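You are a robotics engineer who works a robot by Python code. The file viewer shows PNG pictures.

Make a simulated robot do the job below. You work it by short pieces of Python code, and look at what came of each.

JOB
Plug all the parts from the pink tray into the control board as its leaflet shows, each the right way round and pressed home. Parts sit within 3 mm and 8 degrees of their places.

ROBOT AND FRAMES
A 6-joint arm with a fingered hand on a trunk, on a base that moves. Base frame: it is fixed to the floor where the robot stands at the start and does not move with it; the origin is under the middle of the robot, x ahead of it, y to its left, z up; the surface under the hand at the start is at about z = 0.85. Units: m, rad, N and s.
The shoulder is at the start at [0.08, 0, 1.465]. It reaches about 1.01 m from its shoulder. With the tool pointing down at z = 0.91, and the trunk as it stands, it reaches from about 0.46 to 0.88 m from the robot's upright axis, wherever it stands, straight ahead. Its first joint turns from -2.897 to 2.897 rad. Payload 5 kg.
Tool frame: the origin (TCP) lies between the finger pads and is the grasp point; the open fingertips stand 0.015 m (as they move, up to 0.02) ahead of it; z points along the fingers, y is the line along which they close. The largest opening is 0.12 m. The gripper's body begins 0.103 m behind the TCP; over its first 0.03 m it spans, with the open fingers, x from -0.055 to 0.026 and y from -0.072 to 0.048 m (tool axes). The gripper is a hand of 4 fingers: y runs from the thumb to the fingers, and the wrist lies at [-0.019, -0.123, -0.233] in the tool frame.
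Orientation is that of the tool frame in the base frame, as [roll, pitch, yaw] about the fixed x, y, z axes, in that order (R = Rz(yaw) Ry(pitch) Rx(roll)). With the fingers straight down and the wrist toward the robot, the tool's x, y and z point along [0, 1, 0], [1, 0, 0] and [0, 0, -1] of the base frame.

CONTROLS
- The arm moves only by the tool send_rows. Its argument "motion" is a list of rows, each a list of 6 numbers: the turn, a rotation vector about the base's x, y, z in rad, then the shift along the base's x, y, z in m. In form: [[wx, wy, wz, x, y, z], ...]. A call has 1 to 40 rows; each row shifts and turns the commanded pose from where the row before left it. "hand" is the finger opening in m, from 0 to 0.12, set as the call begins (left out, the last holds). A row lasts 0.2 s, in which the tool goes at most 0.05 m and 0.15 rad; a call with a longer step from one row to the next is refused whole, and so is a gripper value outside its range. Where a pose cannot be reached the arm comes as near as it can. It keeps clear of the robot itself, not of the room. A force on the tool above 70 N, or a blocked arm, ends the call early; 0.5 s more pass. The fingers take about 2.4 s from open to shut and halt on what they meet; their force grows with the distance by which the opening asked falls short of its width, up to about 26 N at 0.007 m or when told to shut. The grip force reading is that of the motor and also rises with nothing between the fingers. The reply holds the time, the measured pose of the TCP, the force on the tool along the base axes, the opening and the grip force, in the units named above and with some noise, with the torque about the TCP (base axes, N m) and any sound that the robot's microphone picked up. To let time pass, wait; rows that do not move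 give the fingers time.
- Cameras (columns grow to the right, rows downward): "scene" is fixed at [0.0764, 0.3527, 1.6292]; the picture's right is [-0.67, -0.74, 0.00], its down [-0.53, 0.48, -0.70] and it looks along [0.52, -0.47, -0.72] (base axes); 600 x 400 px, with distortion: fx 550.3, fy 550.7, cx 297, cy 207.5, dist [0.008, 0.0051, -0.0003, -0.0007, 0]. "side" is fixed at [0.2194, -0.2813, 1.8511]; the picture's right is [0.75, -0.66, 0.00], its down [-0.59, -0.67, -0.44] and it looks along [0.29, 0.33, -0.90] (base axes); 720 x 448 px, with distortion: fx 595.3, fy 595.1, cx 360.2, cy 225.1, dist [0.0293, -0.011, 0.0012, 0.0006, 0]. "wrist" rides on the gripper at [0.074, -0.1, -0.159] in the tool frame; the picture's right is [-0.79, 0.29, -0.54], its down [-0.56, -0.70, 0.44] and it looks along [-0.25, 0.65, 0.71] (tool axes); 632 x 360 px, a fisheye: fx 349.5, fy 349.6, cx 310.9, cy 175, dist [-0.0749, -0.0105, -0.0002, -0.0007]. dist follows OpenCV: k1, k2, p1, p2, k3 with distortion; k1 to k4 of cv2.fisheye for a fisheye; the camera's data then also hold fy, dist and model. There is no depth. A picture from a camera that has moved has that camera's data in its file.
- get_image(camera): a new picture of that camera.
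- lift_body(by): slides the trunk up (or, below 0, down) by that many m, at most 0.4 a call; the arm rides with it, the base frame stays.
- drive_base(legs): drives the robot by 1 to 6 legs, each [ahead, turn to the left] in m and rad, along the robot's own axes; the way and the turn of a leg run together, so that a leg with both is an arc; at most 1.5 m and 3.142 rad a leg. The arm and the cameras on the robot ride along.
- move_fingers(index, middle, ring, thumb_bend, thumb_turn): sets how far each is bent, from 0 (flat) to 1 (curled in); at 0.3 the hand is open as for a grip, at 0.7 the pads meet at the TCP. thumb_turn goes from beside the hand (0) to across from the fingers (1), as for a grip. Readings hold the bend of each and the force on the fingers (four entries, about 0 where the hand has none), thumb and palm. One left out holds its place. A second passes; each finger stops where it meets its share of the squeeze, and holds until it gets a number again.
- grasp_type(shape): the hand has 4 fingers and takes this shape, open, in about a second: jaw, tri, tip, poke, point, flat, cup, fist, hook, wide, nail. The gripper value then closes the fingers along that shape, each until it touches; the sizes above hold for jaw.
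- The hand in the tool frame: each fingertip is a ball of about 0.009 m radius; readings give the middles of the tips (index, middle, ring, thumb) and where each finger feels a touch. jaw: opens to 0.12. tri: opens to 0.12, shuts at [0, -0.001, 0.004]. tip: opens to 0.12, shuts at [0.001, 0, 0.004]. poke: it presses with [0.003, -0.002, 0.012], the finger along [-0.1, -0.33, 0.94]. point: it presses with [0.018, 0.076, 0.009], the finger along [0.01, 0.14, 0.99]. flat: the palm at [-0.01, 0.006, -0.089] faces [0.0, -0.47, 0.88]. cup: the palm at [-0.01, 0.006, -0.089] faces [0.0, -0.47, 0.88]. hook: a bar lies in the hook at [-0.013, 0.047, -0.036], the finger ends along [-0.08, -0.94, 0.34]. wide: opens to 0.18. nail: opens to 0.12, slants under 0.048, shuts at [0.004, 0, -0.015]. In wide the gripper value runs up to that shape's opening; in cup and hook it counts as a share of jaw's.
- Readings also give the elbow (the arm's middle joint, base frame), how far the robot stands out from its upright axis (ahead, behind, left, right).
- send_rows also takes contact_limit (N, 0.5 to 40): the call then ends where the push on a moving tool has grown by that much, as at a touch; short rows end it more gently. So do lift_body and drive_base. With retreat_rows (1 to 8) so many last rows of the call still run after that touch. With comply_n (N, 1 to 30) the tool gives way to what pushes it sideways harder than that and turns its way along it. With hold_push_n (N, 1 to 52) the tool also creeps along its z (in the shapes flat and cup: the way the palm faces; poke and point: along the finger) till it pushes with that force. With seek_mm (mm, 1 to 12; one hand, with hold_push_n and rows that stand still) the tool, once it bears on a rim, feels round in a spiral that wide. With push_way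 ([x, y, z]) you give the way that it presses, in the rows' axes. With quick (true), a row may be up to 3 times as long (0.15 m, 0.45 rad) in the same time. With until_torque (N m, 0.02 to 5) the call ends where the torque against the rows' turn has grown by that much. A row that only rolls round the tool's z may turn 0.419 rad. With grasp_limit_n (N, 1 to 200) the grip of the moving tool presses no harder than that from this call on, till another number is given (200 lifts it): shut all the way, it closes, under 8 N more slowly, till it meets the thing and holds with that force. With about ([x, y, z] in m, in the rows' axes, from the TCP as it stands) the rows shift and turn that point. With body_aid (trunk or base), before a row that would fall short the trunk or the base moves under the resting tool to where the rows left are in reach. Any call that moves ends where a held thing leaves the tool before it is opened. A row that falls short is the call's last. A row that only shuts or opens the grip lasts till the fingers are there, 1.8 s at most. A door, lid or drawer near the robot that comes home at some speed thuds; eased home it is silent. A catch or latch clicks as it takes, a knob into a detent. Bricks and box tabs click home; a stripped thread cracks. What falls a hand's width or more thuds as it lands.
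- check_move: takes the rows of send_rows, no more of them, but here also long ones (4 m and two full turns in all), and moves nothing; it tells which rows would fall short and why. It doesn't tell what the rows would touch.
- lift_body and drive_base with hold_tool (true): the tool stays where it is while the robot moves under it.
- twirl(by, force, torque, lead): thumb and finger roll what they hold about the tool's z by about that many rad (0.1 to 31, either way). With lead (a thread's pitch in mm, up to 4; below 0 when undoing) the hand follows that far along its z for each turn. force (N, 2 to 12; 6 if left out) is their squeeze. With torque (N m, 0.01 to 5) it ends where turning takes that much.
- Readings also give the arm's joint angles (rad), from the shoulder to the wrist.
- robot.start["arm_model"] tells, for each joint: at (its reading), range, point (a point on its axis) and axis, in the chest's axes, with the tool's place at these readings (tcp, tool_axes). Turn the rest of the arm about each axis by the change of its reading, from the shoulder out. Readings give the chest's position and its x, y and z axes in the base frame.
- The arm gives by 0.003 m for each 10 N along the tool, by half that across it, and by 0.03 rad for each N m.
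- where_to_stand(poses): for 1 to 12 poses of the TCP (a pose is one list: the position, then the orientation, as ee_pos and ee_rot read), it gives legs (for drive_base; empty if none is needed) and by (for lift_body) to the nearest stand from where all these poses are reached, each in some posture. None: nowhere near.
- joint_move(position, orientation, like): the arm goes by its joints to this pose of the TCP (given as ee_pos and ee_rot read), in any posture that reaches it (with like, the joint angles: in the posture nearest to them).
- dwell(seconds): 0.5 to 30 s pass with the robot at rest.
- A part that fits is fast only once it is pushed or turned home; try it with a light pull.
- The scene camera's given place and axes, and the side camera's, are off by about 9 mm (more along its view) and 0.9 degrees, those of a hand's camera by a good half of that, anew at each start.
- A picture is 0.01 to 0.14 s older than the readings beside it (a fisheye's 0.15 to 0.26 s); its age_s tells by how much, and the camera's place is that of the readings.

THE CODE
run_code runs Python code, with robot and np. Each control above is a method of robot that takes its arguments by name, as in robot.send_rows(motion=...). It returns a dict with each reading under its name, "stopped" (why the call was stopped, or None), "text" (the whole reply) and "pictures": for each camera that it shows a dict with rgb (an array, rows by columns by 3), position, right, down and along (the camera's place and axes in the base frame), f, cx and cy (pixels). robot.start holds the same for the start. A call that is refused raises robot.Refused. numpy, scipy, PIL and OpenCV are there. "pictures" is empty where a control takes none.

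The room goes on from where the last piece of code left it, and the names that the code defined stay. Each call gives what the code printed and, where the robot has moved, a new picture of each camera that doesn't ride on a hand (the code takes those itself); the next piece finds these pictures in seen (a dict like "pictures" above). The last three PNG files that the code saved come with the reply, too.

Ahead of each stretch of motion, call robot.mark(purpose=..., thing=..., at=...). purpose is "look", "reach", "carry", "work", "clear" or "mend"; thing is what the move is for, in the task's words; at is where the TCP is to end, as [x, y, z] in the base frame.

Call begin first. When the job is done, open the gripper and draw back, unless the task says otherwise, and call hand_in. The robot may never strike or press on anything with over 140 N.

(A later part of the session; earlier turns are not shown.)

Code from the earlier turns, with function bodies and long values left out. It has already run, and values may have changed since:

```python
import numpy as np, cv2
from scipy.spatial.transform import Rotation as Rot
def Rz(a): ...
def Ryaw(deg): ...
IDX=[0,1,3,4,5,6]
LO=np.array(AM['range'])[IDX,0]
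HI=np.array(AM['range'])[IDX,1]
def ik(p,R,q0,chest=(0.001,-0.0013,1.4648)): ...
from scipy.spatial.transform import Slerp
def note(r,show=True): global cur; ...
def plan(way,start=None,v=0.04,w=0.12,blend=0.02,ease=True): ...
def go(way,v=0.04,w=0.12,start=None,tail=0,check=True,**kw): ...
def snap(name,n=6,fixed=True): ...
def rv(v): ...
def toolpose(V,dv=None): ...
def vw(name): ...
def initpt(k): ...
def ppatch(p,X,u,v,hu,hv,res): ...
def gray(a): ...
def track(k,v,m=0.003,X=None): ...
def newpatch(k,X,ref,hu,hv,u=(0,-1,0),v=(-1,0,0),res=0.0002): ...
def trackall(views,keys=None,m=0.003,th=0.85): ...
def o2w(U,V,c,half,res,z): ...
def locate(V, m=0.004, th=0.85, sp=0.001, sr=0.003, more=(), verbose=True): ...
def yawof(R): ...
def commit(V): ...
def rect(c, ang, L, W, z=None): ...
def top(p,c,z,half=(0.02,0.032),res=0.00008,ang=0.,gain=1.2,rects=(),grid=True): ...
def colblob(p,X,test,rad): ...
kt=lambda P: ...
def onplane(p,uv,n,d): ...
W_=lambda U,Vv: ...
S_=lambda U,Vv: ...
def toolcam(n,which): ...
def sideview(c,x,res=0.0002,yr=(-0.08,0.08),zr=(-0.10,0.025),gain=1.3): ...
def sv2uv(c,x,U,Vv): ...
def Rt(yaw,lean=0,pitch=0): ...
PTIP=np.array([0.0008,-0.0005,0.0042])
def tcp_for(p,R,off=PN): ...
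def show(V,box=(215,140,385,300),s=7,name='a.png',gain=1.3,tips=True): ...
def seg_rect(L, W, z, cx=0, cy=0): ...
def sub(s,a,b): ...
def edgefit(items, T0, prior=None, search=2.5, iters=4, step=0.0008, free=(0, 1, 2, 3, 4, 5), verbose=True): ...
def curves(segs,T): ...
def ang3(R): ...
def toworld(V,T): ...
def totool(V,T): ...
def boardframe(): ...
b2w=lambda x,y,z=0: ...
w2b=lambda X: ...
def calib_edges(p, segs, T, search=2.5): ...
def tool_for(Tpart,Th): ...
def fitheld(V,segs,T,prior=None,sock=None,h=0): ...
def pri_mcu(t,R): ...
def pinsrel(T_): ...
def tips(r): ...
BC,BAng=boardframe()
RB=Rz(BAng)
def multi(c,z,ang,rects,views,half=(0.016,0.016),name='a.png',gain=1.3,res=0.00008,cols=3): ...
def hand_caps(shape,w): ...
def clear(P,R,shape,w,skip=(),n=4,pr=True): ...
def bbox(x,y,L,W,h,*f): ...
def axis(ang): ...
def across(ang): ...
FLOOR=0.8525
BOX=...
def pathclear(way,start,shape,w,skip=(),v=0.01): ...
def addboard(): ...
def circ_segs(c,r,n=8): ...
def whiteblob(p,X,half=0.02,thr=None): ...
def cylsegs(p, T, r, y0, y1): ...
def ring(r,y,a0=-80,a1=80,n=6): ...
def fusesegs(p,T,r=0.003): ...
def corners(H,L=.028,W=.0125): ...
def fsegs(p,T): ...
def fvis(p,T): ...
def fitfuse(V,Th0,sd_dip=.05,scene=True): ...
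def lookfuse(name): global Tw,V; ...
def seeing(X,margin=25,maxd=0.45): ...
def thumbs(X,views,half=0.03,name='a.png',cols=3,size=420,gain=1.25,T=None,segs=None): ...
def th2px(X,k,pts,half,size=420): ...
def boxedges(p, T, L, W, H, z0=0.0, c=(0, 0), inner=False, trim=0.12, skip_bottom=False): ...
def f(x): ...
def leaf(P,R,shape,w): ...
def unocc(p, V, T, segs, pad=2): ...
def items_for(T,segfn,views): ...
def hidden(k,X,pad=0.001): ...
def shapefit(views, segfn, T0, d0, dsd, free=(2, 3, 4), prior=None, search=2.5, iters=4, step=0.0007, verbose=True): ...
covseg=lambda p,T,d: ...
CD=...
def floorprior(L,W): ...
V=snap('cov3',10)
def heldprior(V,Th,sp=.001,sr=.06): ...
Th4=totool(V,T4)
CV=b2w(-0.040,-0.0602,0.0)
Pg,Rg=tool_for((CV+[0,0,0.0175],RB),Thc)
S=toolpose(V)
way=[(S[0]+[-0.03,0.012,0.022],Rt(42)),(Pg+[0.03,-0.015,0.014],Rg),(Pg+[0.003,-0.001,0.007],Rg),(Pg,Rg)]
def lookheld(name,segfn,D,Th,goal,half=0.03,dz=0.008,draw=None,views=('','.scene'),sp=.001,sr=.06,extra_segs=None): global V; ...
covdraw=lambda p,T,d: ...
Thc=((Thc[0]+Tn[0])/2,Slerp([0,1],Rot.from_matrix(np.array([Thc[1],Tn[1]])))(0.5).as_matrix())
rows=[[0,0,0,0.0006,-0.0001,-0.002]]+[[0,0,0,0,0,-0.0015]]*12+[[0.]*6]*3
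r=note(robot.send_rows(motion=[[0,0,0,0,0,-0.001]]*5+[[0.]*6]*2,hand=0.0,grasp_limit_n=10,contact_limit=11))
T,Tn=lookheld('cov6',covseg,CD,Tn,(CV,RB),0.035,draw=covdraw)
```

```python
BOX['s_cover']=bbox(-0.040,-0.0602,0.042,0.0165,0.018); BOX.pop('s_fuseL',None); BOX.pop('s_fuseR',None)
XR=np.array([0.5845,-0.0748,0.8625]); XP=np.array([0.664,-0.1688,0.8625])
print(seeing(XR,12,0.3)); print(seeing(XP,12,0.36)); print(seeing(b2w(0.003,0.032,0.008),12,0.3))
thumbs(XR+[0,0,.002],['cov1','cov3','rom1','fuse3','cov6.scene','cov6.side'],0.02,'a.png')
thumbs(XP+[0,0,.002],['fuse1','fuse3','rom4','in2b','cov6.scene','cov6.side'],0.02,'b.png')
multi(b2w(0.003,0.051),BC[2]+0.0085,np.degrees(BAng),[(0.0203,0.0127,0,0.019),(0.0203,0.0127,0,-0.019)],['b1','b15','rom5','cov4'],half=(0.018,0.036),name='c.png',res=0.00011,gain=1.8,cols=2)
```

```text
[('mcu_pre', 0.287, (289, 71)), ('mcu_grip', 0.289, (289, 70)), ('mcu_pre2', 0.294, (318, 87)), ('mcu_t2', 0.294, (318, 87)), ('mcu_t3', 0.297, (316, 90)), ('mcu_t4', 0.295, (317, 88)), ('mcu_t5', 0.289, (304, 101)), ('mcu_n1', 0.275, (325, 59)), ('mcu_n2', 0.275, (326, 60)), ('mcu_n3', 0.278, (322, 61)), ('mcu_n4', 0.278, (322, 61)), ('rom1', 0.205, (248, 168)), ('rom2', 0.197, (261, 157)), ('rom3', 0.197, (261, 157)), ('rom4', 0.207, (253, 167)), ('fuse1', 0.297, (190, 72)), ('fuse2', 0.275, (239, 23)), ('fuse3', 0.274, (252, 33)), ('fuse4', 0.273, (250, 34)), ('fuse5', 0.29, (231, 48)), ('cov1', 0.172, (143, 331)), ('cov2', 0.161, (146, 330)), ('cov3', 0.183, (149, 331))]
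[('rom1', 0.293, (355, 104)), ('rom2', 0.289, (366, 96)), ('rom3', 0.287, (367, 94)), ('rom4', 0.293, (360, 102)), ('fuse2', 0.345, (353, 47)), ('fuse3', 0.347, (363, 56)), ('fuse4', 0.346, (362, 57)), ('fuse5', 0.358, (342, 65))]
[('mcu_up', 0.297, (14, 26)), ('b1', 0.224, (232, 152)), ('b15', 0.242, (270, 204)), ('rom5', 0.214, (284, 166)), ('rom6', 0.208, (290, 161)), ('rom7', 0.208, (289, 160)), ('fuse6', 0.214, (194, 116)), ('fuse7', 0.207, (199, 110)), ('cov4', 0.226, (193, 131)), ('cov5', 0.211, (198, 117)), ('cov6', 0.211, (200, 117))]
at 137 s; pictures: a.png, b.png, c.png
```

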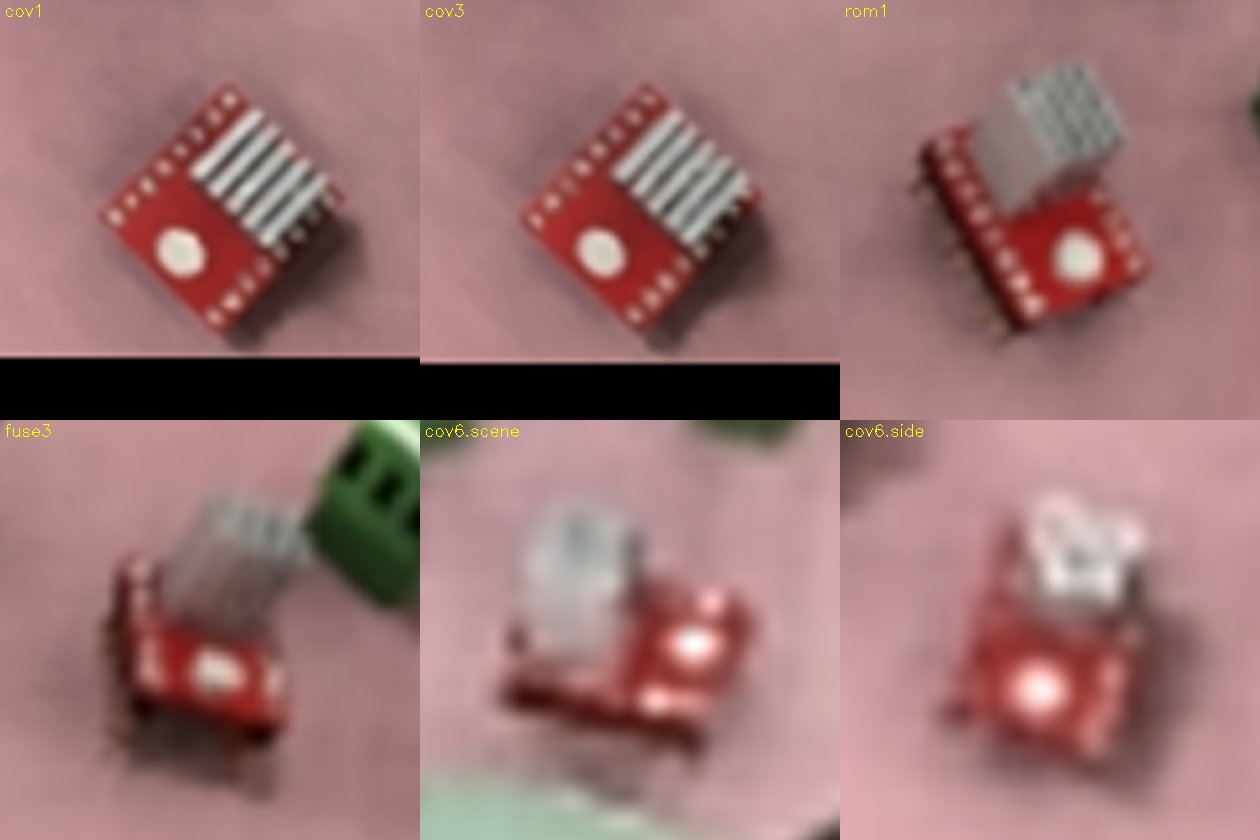

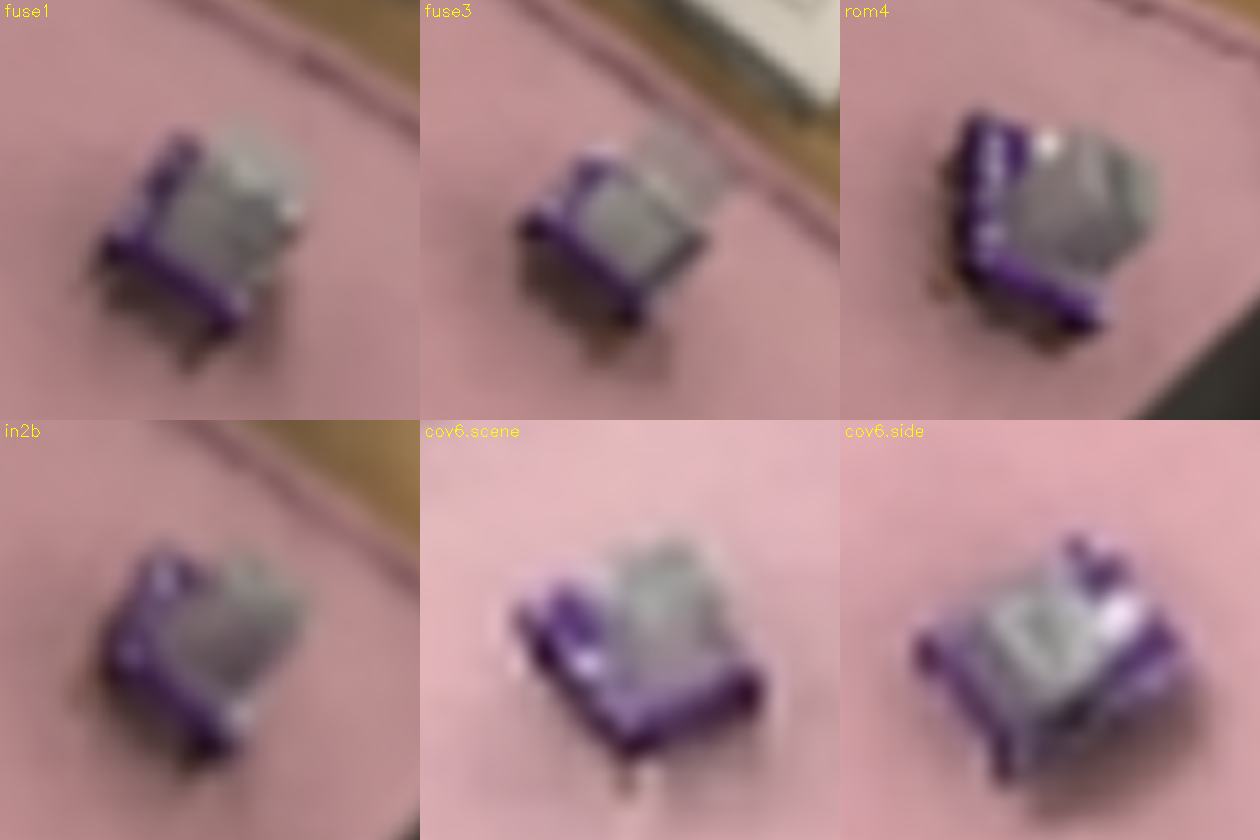

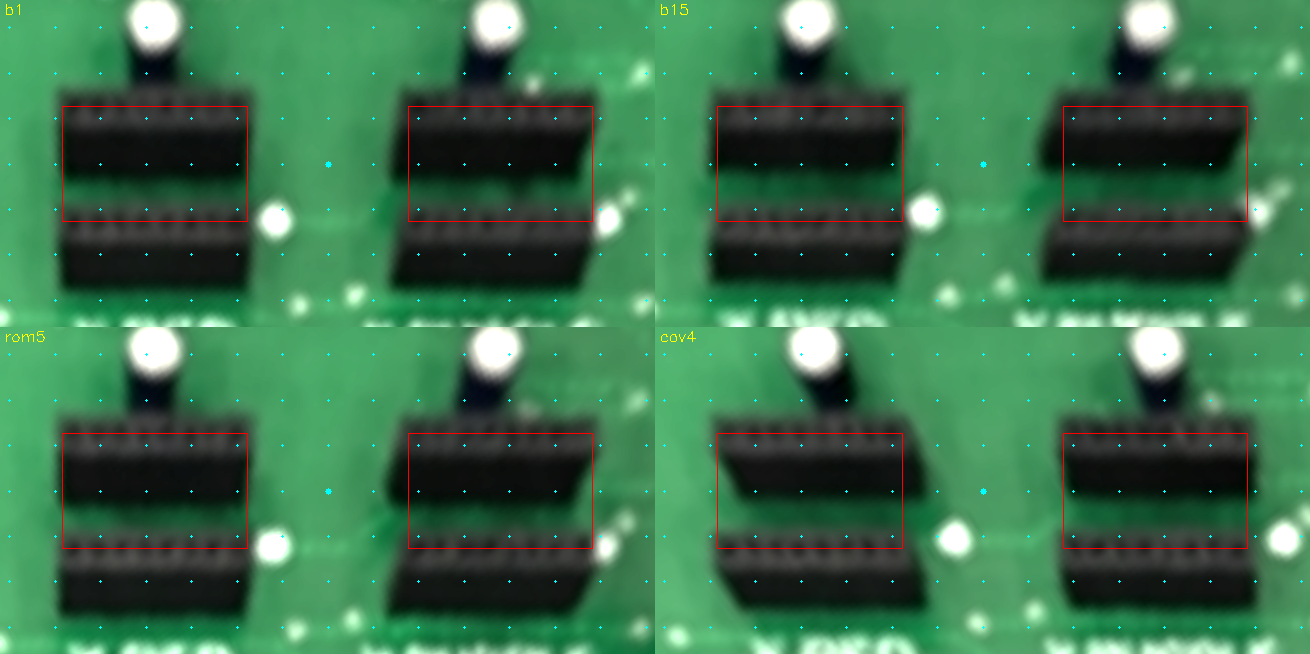

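```python
def behindbox(p,T,X,lo,hi):
    o=T[1].T@(np.asarray(p['position'])-T[0]); d=o-X; d=np.where(np.abs(d)<1e-9,1e-9,d); t1=(lo-X)/d; t2=(hi-X)/d
    a=np.minimum(t1,t2).max(); b=np.maximum(t1,t2).min(); return a<b and b>0
def drvseg(p,T,d,draw=False):
    zt,L,W,hy,hs,hw,hh=d; out=[]
    lo=np.array([-.0055,-.0005,.009]); hi=np.array([.0055,.0102,.0215])
    for s in seg_rect(L,W,zt)+circ_segs(np.array([0,DOTY,zt+.0002]),DOTR,8):
        n=max(1,int(round(np.linalg.norm(s[1]-s[0])/.0025))) if np.linalg.norm(s[1]-s[0])<.004 else 6
        for i in range(n):
            q=sub(s,i/n,(i+1)/n); m=(q[0]+q[1])/2; m=np.array([np.sign(m[0])*min(abs(m[0]),.0076) if abs(m[0])>.007 else round(m[0],3),round(m[1],3),.010])
            if draw or not behindbox(p,T,m,lo,hi): out.append(q)
    out+=boxedges(p,T,hs,hw,hh,z0=zt+hh,c=(0,hy),skip_bottom=True,inner=draw,trim=0 if draw else .15)
    return out
DOTY=-0.0062; DOTR=0.0024
DD=np.array([0.010,0.0203,0.0152,0.005,0.009,0.009,0.011])
Tr=(np.array([0.5845,-0.0748,FLOOR]),Rz(np.radians(-60)))
vr=[('cov1',1),('cov3',1),('rom1',1),('rom4',1),('fuse3',.6),('mcu_t5',.6),('cov6.side',.3),('cov6.scene',.3)]
Tr,DD=shapefit(vr,drvseg,Tr,DD,[.001,.0003,.0003,.001,.001,.001,.002],search=1.8)
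thumbs(XR+[0,0,.002],['cov1','cov3','rom1','fuse3','cov6.scene','cov6.side'],0.02,'a.png',T=Tr,segs=lambda p:drvseg(p,Tr,DD,True))
Tp=(np.array([0.664,-0.1688,FLOOR]),Rz(np.radians(85)))
Tp,_=shapefit([('fuse1',1),('fuse3',1),('rom4',1),('rom1',1),('in2b',.7),('cov6.side',.7),('cov6.scene',.7)],drvseg,Tp,DD,[0]*7,search=1.5)
thumbs(XP+[0,0,.002],['fuse1','fuse3','rom4','in2b','cov6.scene','cov6.side'],0.02,'b.png',T=Tp,segs=lambda p:drvseg(p,Tp,DD,True))
def sockseg(p,T,d):
    L,w,h,a=d; return sum([boxedges(p,T,L,w,h,z0=h,c=(s*a,0),trim=.12) for s in(1,-1)],[])
SK={}
for nm,y in (('X',.070),('Y',.032)):
    T,d=shapefit([(k,1) for k in ('b1','b15','rom5','cov4','fuse6','in2b')],sockseg,(b2w(.003,y,0),RB),[.0213,.0043,.0085,.00635],[.001]*4,free=(3,4),search=1.5); SK[nm]=T[0]; print(nm,w2b(T[0]))
```

```text
fit [ 0.5856 -0.0748  0.8525] [  0.    0.  -59.4] d [10.5 20.4 15.4  4.3  9.3  9.  10.7] sd [5.5 0.1 0.  0.1 0.1 0.1 0.1 0.1 0.1 0.2] [('cov1', 104, 0.49), ('cov3', 108, 0.51), ('rom1', 91, 0.5), ('rom4', 104, 0.47), ('fuse3', 96, 0.49), ('mcu_t5', 87, 0.48), ('cov6.side', 108, 0.52), ('cov6.scene', 93, 0.62)]
fit [ 0.6645 -0.1693  0.8525] [ 0.   0.  78.3] d [10.5 20.4 15.4  4.3  9.3  9.  10.7] sd [10.2  0.1  0.1  0.   0.   0.   0.   0.   0.   0. ] [('fuse1', 68, 0.53), ('fuse3', 94, 0.55), ('rom4', 69, 0.58), ('rom1', 75, 0.39), ('in2b', 62, 0.71), ('cov6.side', 85, 0.72), ('cov6.scene', 71, 0.7)]
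fit [0.4981 0.1958 0.8708] [0.  0.  0.5] d [21.5  4.2  8.2  6.3] sd [0.1 0.  0.1 0.2 0.2 0. ] [('b1', 120, 0.26), ('b15', 139, 0.3), ('rom5', 133, 0.29), ('cov4', 138, 0.29), ('fuse6', 120, 0.3), ('in2b', 85, 0.41)]
X [0.0033 0.0699 0.    ]
fit [0.4984 0.1578 0.8708] [0.  0.  0.5] d [21.4  4.   8.1  6.3] sd [0.1 0.  0.1 0.1 0.2 0. ] [('b1', 131, 0.28), ('b15', 136, 0.29), ('rom5', 139, 0.32), ('cov4', 133, 0.35), ('fuse6', 113, 0.31), ('in2b', 122, 0.26)]
Y [0.0032 0.032  0.    ]
at 137 s; pictures: a.png, b.png
```

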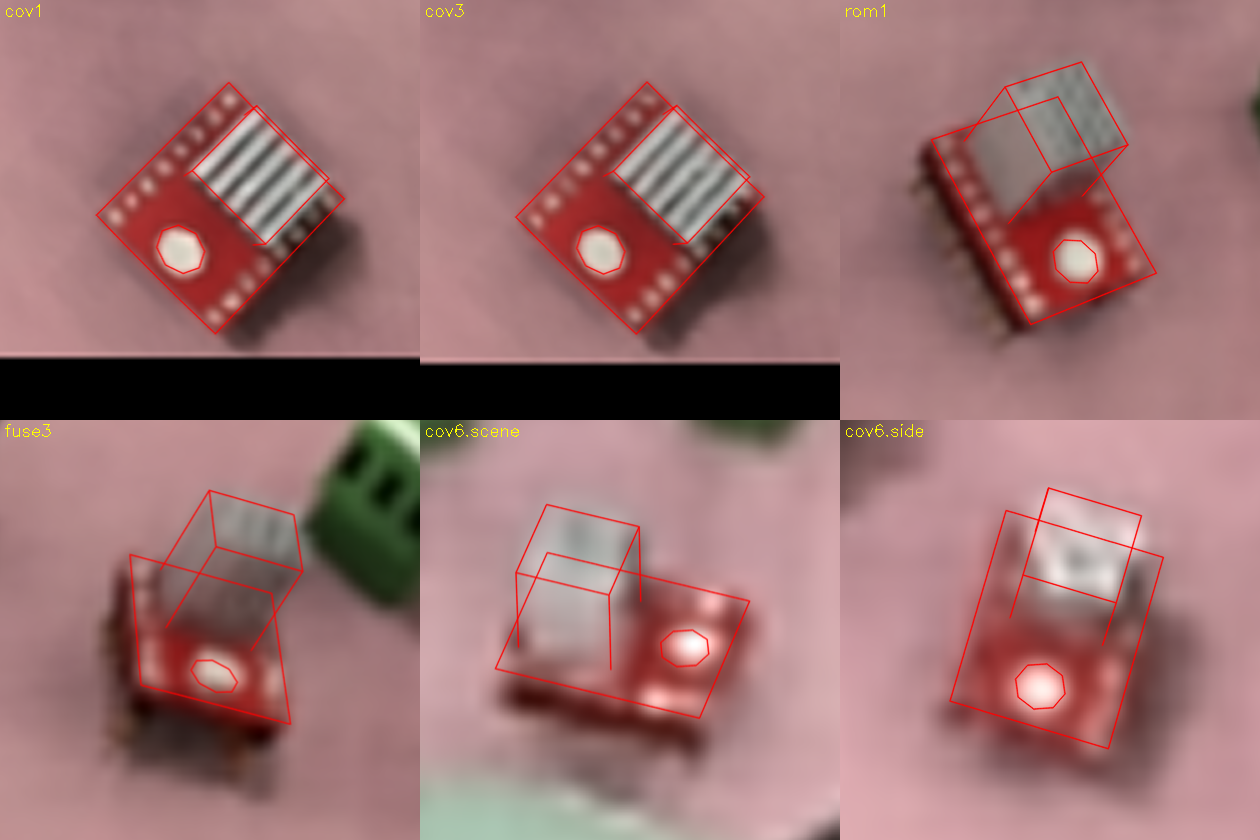

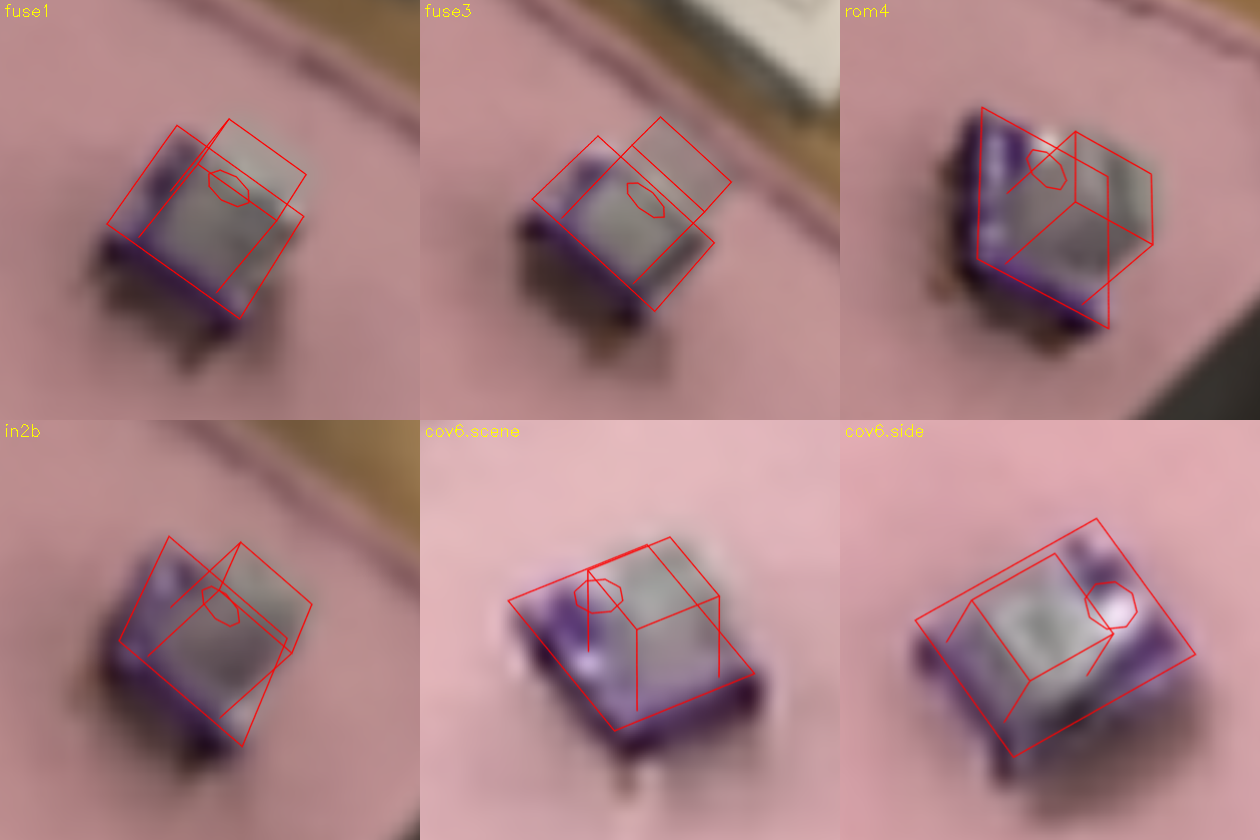

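```python
print(PTIP, ang3(Rt(0,5)), Rt(0,5)[:,1], Rt(0,0,5)[:,0])
for n in ('mcu_pre','mcu_grip','mcu_pre2','mcu_t2','mcu_t3','mcu_t4','mcu_t5'): r_=vw(n)['r']; print(n,r_['shape'],r_['opening'],r_['grip_force'],r_['fingertips'],r_.get('touch'))
q0=cur['joint angles']
def feas(p,R,dx=0):
    out=[]
    for dz in (-0.2,-0.15,-0.1,-0.05,0,0.05,0.09):
        q,e=ik(np.array(p),R,q0,chest=(-0.0466+dx,0,1.465+dz)); m=min((q[IDX]-LO).min(),(HI-q[IDX]).min())
        out.append('%5s'%('--' if e>1e-3 else '%.2f'%q[3]))
    return ' '.join(out)
print(LO,HI)
for nm,p,y in [('pur',(0.664,-0.169,0.875),79),('purH',(0.664,-0.169,0.92),79),('Y',(0.498,0.16,0.895),0),('X',(0.498,0.2,0.895),0),('red',(0.586,-0.075,0.875),-59),('relB',(0.4466,-0.063,0.88),-67),('relA',(0.468,-0.149,0.87),90),('relA',(0.468,-0.149,0.87),-90),('K1',(0.498,0.11,0.92),0),('K2',(0.498,0.066,0.92),0),('knob',(0.486,-0.102,0.87),0),('t4',(0.582,-0.036,0.87),-97),('t3',(0.6265,-0.08,0.87),164),('t3',(0.6265,-0.08,0.87),-106),('t3',(0.6265,-0.08,0.87),74),('t2',(0.605,-0.107,0.87),119),('t2',(0.605,-0.107,0.87),29),('T2',(0.539,0.196,0.9),-90),('T3',(0.539,0.16,0.9),90),('T3',(0.539,0.16,0.9),-90)]:
    print('%5s %4d'%(nm,y),feas(p,Rt(y)))
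```

```text
[ 0.0008 -0.0005  0.0042] [180.   5.  90.] [1. 0. 0.] [0. 1. 0.]
mcu_pre tip 0.0276 0.1 [[0.0006, 0.023, 0.0048], [-0.0109, -0.0031, -0.0549], [-0.0328, -0.008, -0.065], [0.0002, -0.0247, 0.0026]] [None, None, None, [-0.0006, -0.0246, 0.0133]]
mcu_grip tip 0.0121 11.9 [[0.0029, 0.0075, 0.0044], [-0.0109, -0.0046, -0.0683], [-0.0336, -0.0072, -0.0756], [0.0, -0.0229, 0.0036]] [[0.002, 0.0018, 0.0062], None, None, [-0.0003, -0.0173, 0.0076]]
mcu_pre2 tip 0.0222 0.0 [[0.0017, 0.0198, 0.0049], [-0.0119, -0.0043, -0.0546], [-0.0328, -0.0085, -0.0655], [0.0006, -0.0217, 0.0038]] [[0.005, 0.0228, 0.0171], None, None, None]
mcu_t2 tip 0.0134 5.5 [[0.0019, 0.0144, 0.0049], [-0.0113, -0.0048, -0.0661], [-0.0332, -0.0083, -0.0749], [-0.0006, -0.0168, 0.0028]] [[0.0009, 0.0077, 0.0069], None, None, [0.0009, -0.0105, 0.0072]]
mcu_t3 tip 0.0134 5.2 [[0.0025, 0.0116, 0.0038], [-0.011, -0.0041, -0.0673], [-0.0327, -0.0056, -0.0763], [0.001, -0.0122, 0.0019]] [[0.0016, 0.0043, 0.0063], None, None, [-0.001, -0.0089, 0.0114]]
mcu_t4 tip 0.0242 0.1 [[0.0012, 0.0212, 0.005], [-0.0116, -0.0038, -0.056], [-0.0332, -0.0079, -0.0647], [-0.0004, -0.023, 0.0045]] None
mcu_t5 tip 0.0201 0.0 [[0.0028, 0.0193, 0.005], [-0.0111, -0.0043, -0.0556], [-0.0332, -0.0079, -0.0647], [-0.0002, -0.0201, 0.0027]] None
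[-2.8623 -1.1519  0.0349 -2.8623 -2.0071 -3.002 ] [2.8623 2.1642 2.5656 2.8623 2.0071 3.002 ]
  pur   79  0.88  0.77  0.58    --    --    --    --
 purH   79  0.95  0.87  0.75  0.56    --    --    --
    Y    0  2.26  2.19  2.11  2.01  1.90  1.77  1.65
    X    0  2.21  2.14  2.06  1.97  1.86  1.73  1.61
  red  -59  1.91  1.84  1.76  1.66  1.54  1.39  1.26
 relB  -67    --  2.23  2.14  2.03  1.91  1.78  1.66
 relA   90    --    --    --    --  1.31  1.14  0.98
 relA  -90    --    --  1.93  1.83  1.71  1.57  1.44
   K1    0  2.33  2.27  2.20  2.11  2.00  1.88  1.77
   K2    0  2.36  2.30  2.22  2.13  2.02  1.90  1.79
 knob    0  2.28  2.21  2.11  2.01  1.88  1.75  1.62
   t4  -97    --    --    --  1.35  1.21  1.03  0.85
   t3  164    --    --    --    --    --    --    --
   t3 -106    --    --  1.19  1.06  0.88  0.61    --
   t3   74  1.35  1.27  1.17  1.04  0.86  0.58    --
   t2  119    --    --    --  0.38    --    --    --
   t2   29  1.78  1.71  1.63  1.52  1.39  1.24  1.09
   T2  -90    --    --    --    --  1.15  0.98  0.80
   T3   90    --  1.69  1.61  1.52  1.40  1.26  1.12
   T3  -90    --    --    --    --  1.25  1.09  0.93
at 137 s; pictures: none, as the robot has not moved
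```

```python
def Rpinch(phi,w=0.009):
    u=np.array([0.0018,w+0.018,0.0016]); u/=np.linalg.norm(u); ax=np.cross(u,[0,1,0]); return Ryaw(phi)@rv(ax/np.linalg.norm(ax)*np.arccos(u[1]))
PT0=np.array([0.001,-0.001,0.0039])
print(Rpinch(0)@np.array([0.0018,0.027,0.0016]), ang3(Rpinch(0)))
GD=np.array([0,0.0030,DD[0]+0.0076])    # grip point on a driver (part frame)
BOX['pur']=(Tp[0][0],Tp[0][1],79,0.0204,0.0154,0.863); h_=Tp[0]+Tp[1]@[0,.0043,0]; BOX['pur_hs']=(h_[0],h_[1],79,.0093,.009,0.8737)
BOX['red']=(Tr[0][0],Tr[0][1],-59.4,0.0204,0.0154,0.863); h_=Tr[0]+Tr[1]@[0,.0043,0]; BOX['red_hs']=(h_[0],h_[1],-59.4,.0093,.009,0.8737)
Rp=Rpinch(79); Pp=tcp_for(Tp[0]+Tp[1]@GD,Rp,PT0); print(Pp); clear(Pp,Rp,'tip',0.018); leaf(Pp,Rp,'tip',0.018)
Rr=Rpinch(-59.4); Pr=tcp_for(Tr[0]+Tr[1]@GD,Rr,PT0); print(Pr); clear(Pr,Rr,'tip',0.018,n=6)
S=toolpose(vw('cov6'))
P1=S[0]+[0.02,-0.015,0.062]; R1=Rt(5)
robot.mark(purpose='clear',thing='fuse cover',at=[float(x) for x in P1])
r=note(robot.send_rows(motion=[[0,0,0,0,0,0.002]]))
rows=[[0.]*6]+plan([(S[0]+[0,0,0.016],S[1]),(P1,R1)],(S[0]+[0,0,0.0],S[1]),v=0.022)
r=note(robot.send_rows(motion=rows,hand=0.02))
robot.mark(purpose='reach',thing='purple driver',at=[float(x) for x in Pp])
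r=note(robot.grasp_type(shape='tip'))
PH=Pp+[0,0,0.024]
way=[(PH+[0,0,0.10],Rp)]
print(robot.check_move(motion=plan(way,(P1,R1),0.04,0.13))['text'])
```

```text
[ 0.0271 -0.      0.    ] [176.6  -0.1  86.2]
[ 0.6627 -0.1682  0.8746]
[(1.8, 'pur', 'thumb'), (2.7, 'pur_hs', 'thumb'), (5.1, 'floor', 'tnail'), (25.8, 'rimR', 'thumb')]
leaflet 56.3 ring
[ 0.5876 -0.0744  0.8746]
[(1.4, 't2', 'index'), (1.9, 'red', 'thumb'), (2.7, 'red_hs', 'thumb'), (4.2, 't4', 'thumb'), (5.1, 'floor', 'tnail'), (13.0, 't3', 'index')]
t 137.3 stop None pos [0.4606, 0.0627, 0.8793] rot [-3.069, -0.014, 1.515] F [-0.5, 4.4, 4.7] M [-0.06, 0.01, 0.01] open 0.0075 grip 10.3 ff [10.8, 0.0, 0.0, 0.0, 11.7, 0.1]
t 140.7 stop None pos [0.4808, 0.0474, 0.9386] rot [-3.139, -0.003, 1.651] F [-0.4, 0.1, -0.4] M [0.02, -0.02, -0.02] open 0.022 grip 0.1 ff [0.0, 0.0, 0.1, 0.0, 0.0, 0.0]
t 141.6 stop None pos [0.4807, 0.0473, 0.9387] rot [-3.141, -0.003, 1.651] F [-0.4, 0.0, 0.5] M [-0.03, -0.04, 0.0] open 0.1086 grip 0.1 ff [0.0, 0.1, 0.0, 0.1, 0.1, 0.0]
every row is in reach
fingertips at the last pose, as now bent (base frame): [[0.682, -0.104, 0.998], [0.673, -0.179, 1.053], [0.693, -0.191, 1.063], [0.647, -0.236, 0.991]]
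at 142 s; pictures: scene, side
```

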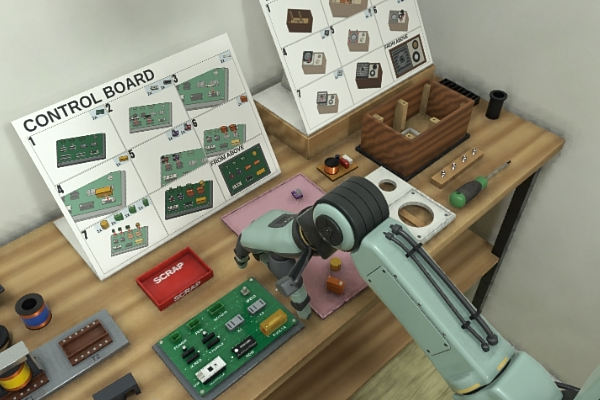

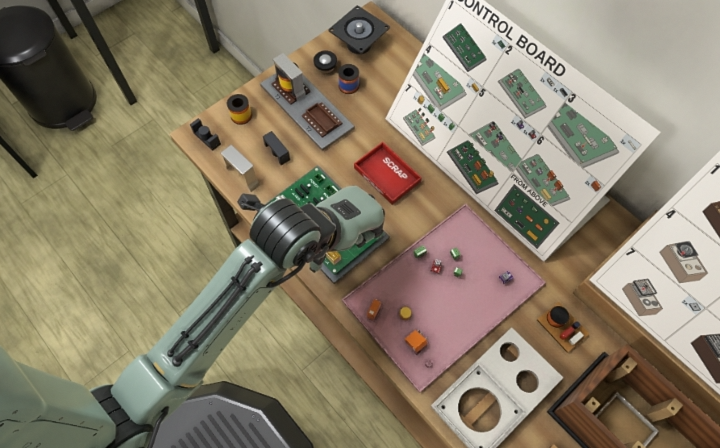

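```python
V=snap('air1',8); locate(V); commit(V); S=toolpose(V)
r=go([(PH+[0,0,0.105],Rp)],v=0.04,w=0.13,start=S,hand=0.018)
r=note(robot.lift_body(by=-0.10)); print(r['chest position'],r['joint angles'])
V=snap('pur1',12); locate(V); print('aim',PH+[0,0,.005],yawof(Rp)); show(V,(0,0,632,360),2,'b.png',gain=1.0)
Tp,_=shapefit([('pur1',1),('pur1.scene',.3),('cov6.side',.3),('rom1',.4)],drvseg,Tp,DD,[0]*7,search=2.5)
thumbs(Tp[0]+[0,0,.012],['pur1','pur1.scene'],0.025,'a.png',T=Tp,segs=lambda p:drvseg(p,Tp,DD,True),cols=2,size=600)
```

```text
air1 marks 23 / 23 rms 0.09 pos [0.479  0.0473 0.9383] yaw 4.69 | vis-ee [-1.7 -0.  -0.4] [0.2 1.4 1.7] | vis-cam [ 0.5 -0.6 -1.1 -1.   0.3 -1.1]
t 150.7 stop None pos [0.6652, -0.1701, 1.0064] rot [3.085, 0.002, 2.885] F [0.1, -0.7, 0.3] M [-0.01, -0.01, 0.01] open 0.0183 grip 0.1 ff [0.0, 0.0, 0.0, 0.0, 0.0, 0.0]
t 152.5 stop None pos [0.6639, -0.1694, 0.9057] rot [3.087, 0.004, 2.885] F [-0.8, 0.5, -0.5] M [0.0, -0.02, 0.04] open 0.0194 grip 0.1 ff [0.1, 0.0, 0.0, 0.1, 0.1, 0.1]
[-0.0458, -0.0005, 1.3648] [0.463, 0.908, 0.0, 0.742, 0.7, -1.759, -1.679]
pur1 marks 3 / 3 rms 0.19 pos [ 0.6637 -0.17    0.906 ] yaw 75.45 | vis-ee [-0.2 -0.6  0.3] [ 2.  -0.4  2.4] | vis-cam [-0.9 -0.3  0.6 -1.   1.4 -0.2]
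aim [ 0.6627 -0.1682  0.9036] 75.18592516570962
fit [ 0.665  -0.1703  0.8525] [ 0.  0. 85.] d [10.5 20.4 15.4  4.3  9.3  9.  10.7] sd [24.6  0.2  0.1  0.   0.   0.   0.   0.   0.   0. ] [('pur1', 44, 0.43), ('pur1.scene', 83, 0.53), ('cov6.side', 90, 0.68), ('rom1', 53, 0.66)]
at 152 s; pictures: scene, side, b.png, a.png
```

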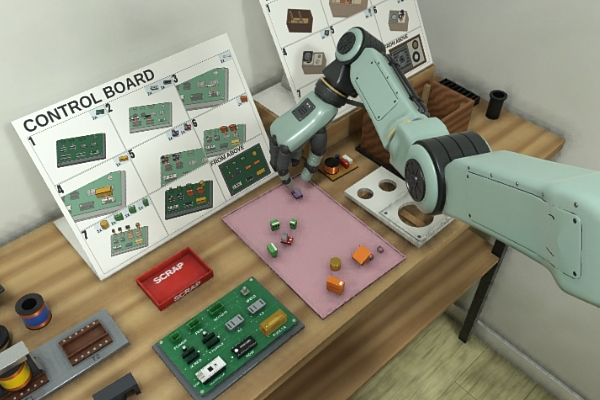

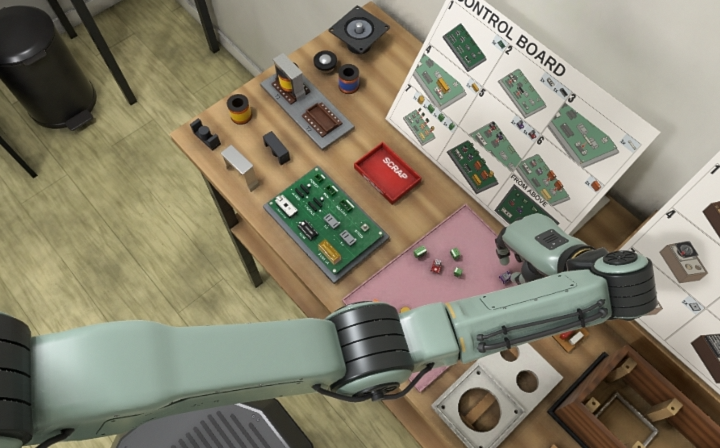

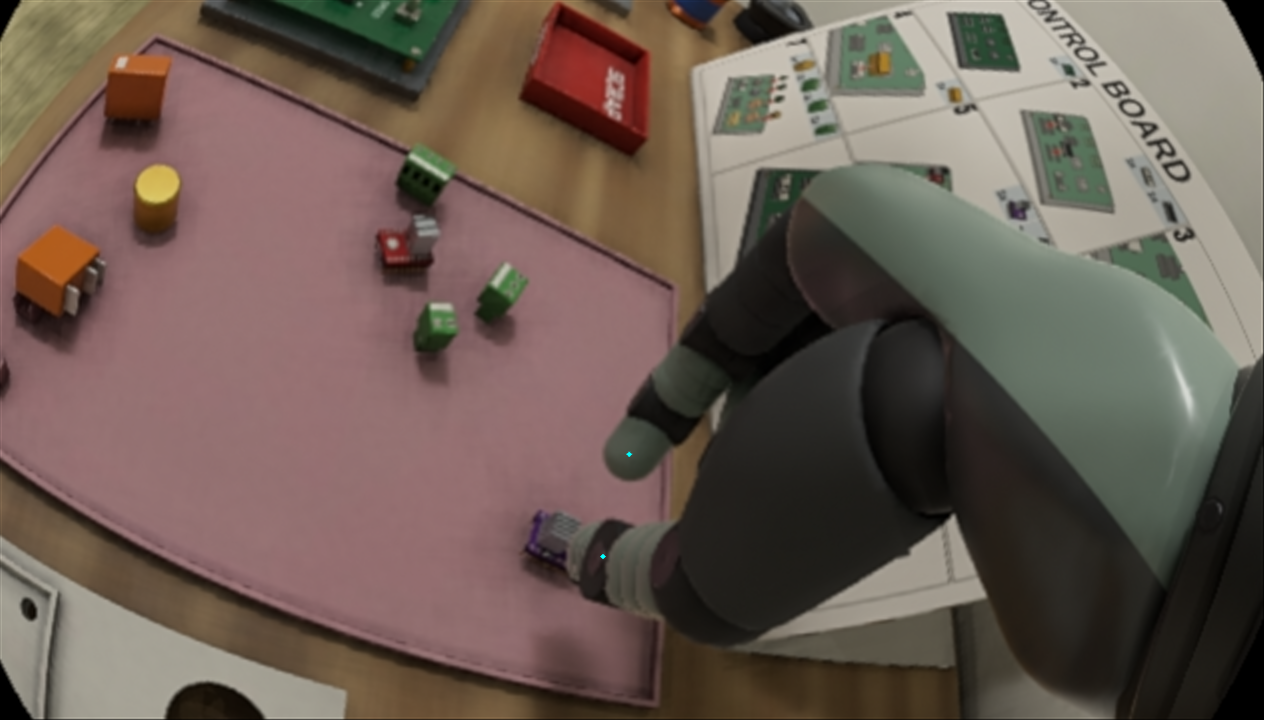

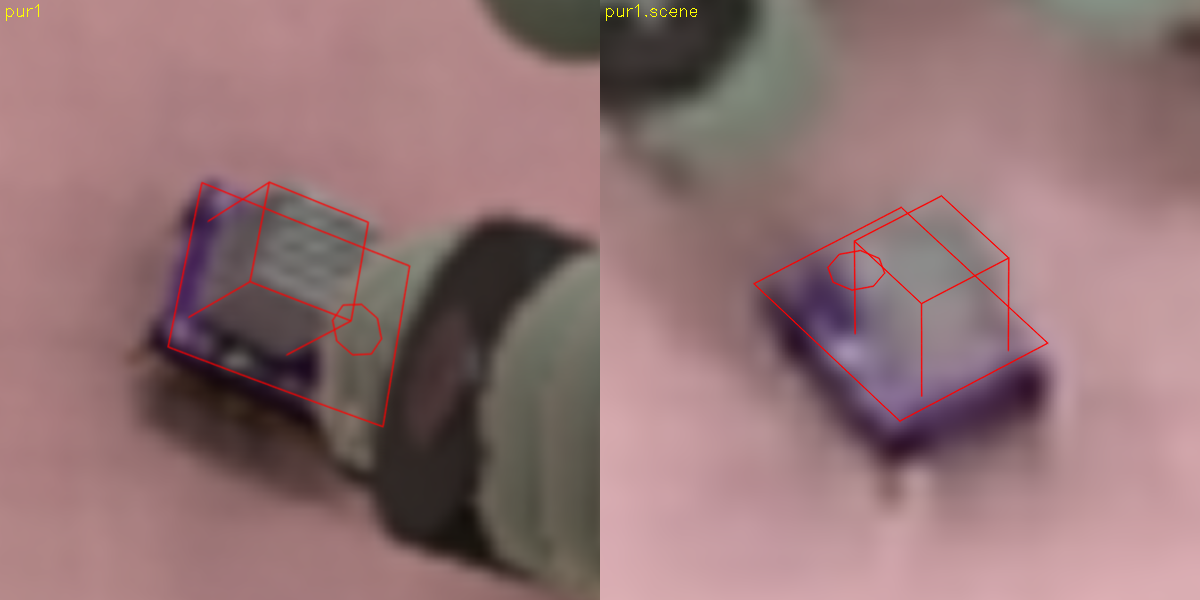

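```python
def drvseg(p,T,d,draw=False):
    zt,L,W,hy,hs,hw,hh,th=d; out=[]
    lo=np.array([-.0052,-.001,.009]); hi=np.array([.0052,.0097,.0218])
    ref=boxedges(p,T,.0203,.0152,.0025,z0=.0103,trim=0 if draw else .05,inner=draw)+circ_segs(np.array([0,DOTY,.0105]),DOTR,8)
    act=boxedges(p,T,L,W,th,z0=zt,trim=0 if draw else .05,inner=draw)+circ_segs(np.array([0,DOTY,zt+.0002]),DOTR,8)
    for s0,s in zip(ref,act):
        n=6 if np.linalg.norm(s0[1]-s0[0])>.004 else 1
        for i in range(n):
            q0=sub(s0,i/n,(i+1)/n)
            if not behindbox(p,T,(q0[0]+q0[1])/2,lo,hi): out.append(sub(s,i/n,(i+1)/n))
    out+=boxedges(p,T,hs,hw,hh,z0=zt+hh,c=(0,hy),skip_bottom=True,inner=draw,trim=0 if draw else .15)
    return out
DD=np.r_[DD[:7],.0025]
vr=[('cov1',1),('cov3',1),('rom1',1),('rom4',1),('fuse3',.6),('mcu_t5',.6),('pur1',.8),('cov6.side',.3),('cov6.scene',.3)]
Tr,DD=shapefit(vr,drvseg,Tr,DD,[.001,.0003,.0003,.001,.001,.001,.002,.002],search=1.8)
thumbs(XR+[0,0,.002],['cov1','pur1','rom1','fuse3','cov6.scene','cov6.side'],0.02,'b.png',T=Tr,segs=lambda p:drvseg(p,Tr,DD,True))
Tp0=(np.array([0.6642,-0.1692,FLOOR]),Rz(np.radians(80)))
Tp1,_=shapefit([('pur1',1)],drvseg,Tp0,DD,[0]*8,search=2)
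Tp,_=shapefit([('pur1',1),('cov6.scene',.4),('cov6.side',.4),('rom1',.5),('rom4',.5),('fuse1',.5)],drvseg,Tp0,DD,[0]*8,search=1.5)
thumbs(Tp[0]+[0,0,.012],['pur1','cov6.scene','cov6.side','rom1','fuse1','fuse3'],0.02,'a.png',T=Tp,segs=lambda p:drvseg(p,Tp,DD,True))
```

```text
fit [ 0.5857 -0.0748  0.8525] [  0.    0.  -59.1] d [11.1 20.3 14.9  4.3  9.2  9.  10.2  1.3] sd [5.3 0.1 0.  0.1 0.1 0.1 0.1 0.1 0.1 0.2 0.2] [('cov1', 123, 0.54), ('cov3', 118, 0.56), ('rom1', 96, 0.41), ('rom4', 109, 0.41), ('fuse3', 106, 0.43), ('mcu_t5', 99, 0.44), ('pur1', 94, 0.43), ('cov6.side', 106, 0.51), ('cov6.scene', 91, 0.66)]
fit [ 0.6648 -0.1706  0.8525] [ 0.   0.  81.9] d [11.1 20.3 14.9  4.3  9.2  9.  10.2  1.3] sd [32.3  0.1  0.1  0.   0.   0.   0.   0.   0.   0.   0. ] [('pur1', 61, 0.52)]
fit [ 0.665  -0.17    0.8525] [ 0.   0.  80.7] d [11.1 20.3 14.9  4.3  9.2  9.  10.2  1.3] sd [19.7  0.1  0.1  0.   0.   0.   0.   0.   0.   0.   0. ] [('pur1', 52, 0.7), ('cov6.scene', 91, 0.66), ('cov6.side', 103, 0.74), ('rom1', 91, 0.69), ('rom4', 84, 0.66), ('fuse1', 86, 0.55)]
at 152 s; pictures: b.png, a.png
```

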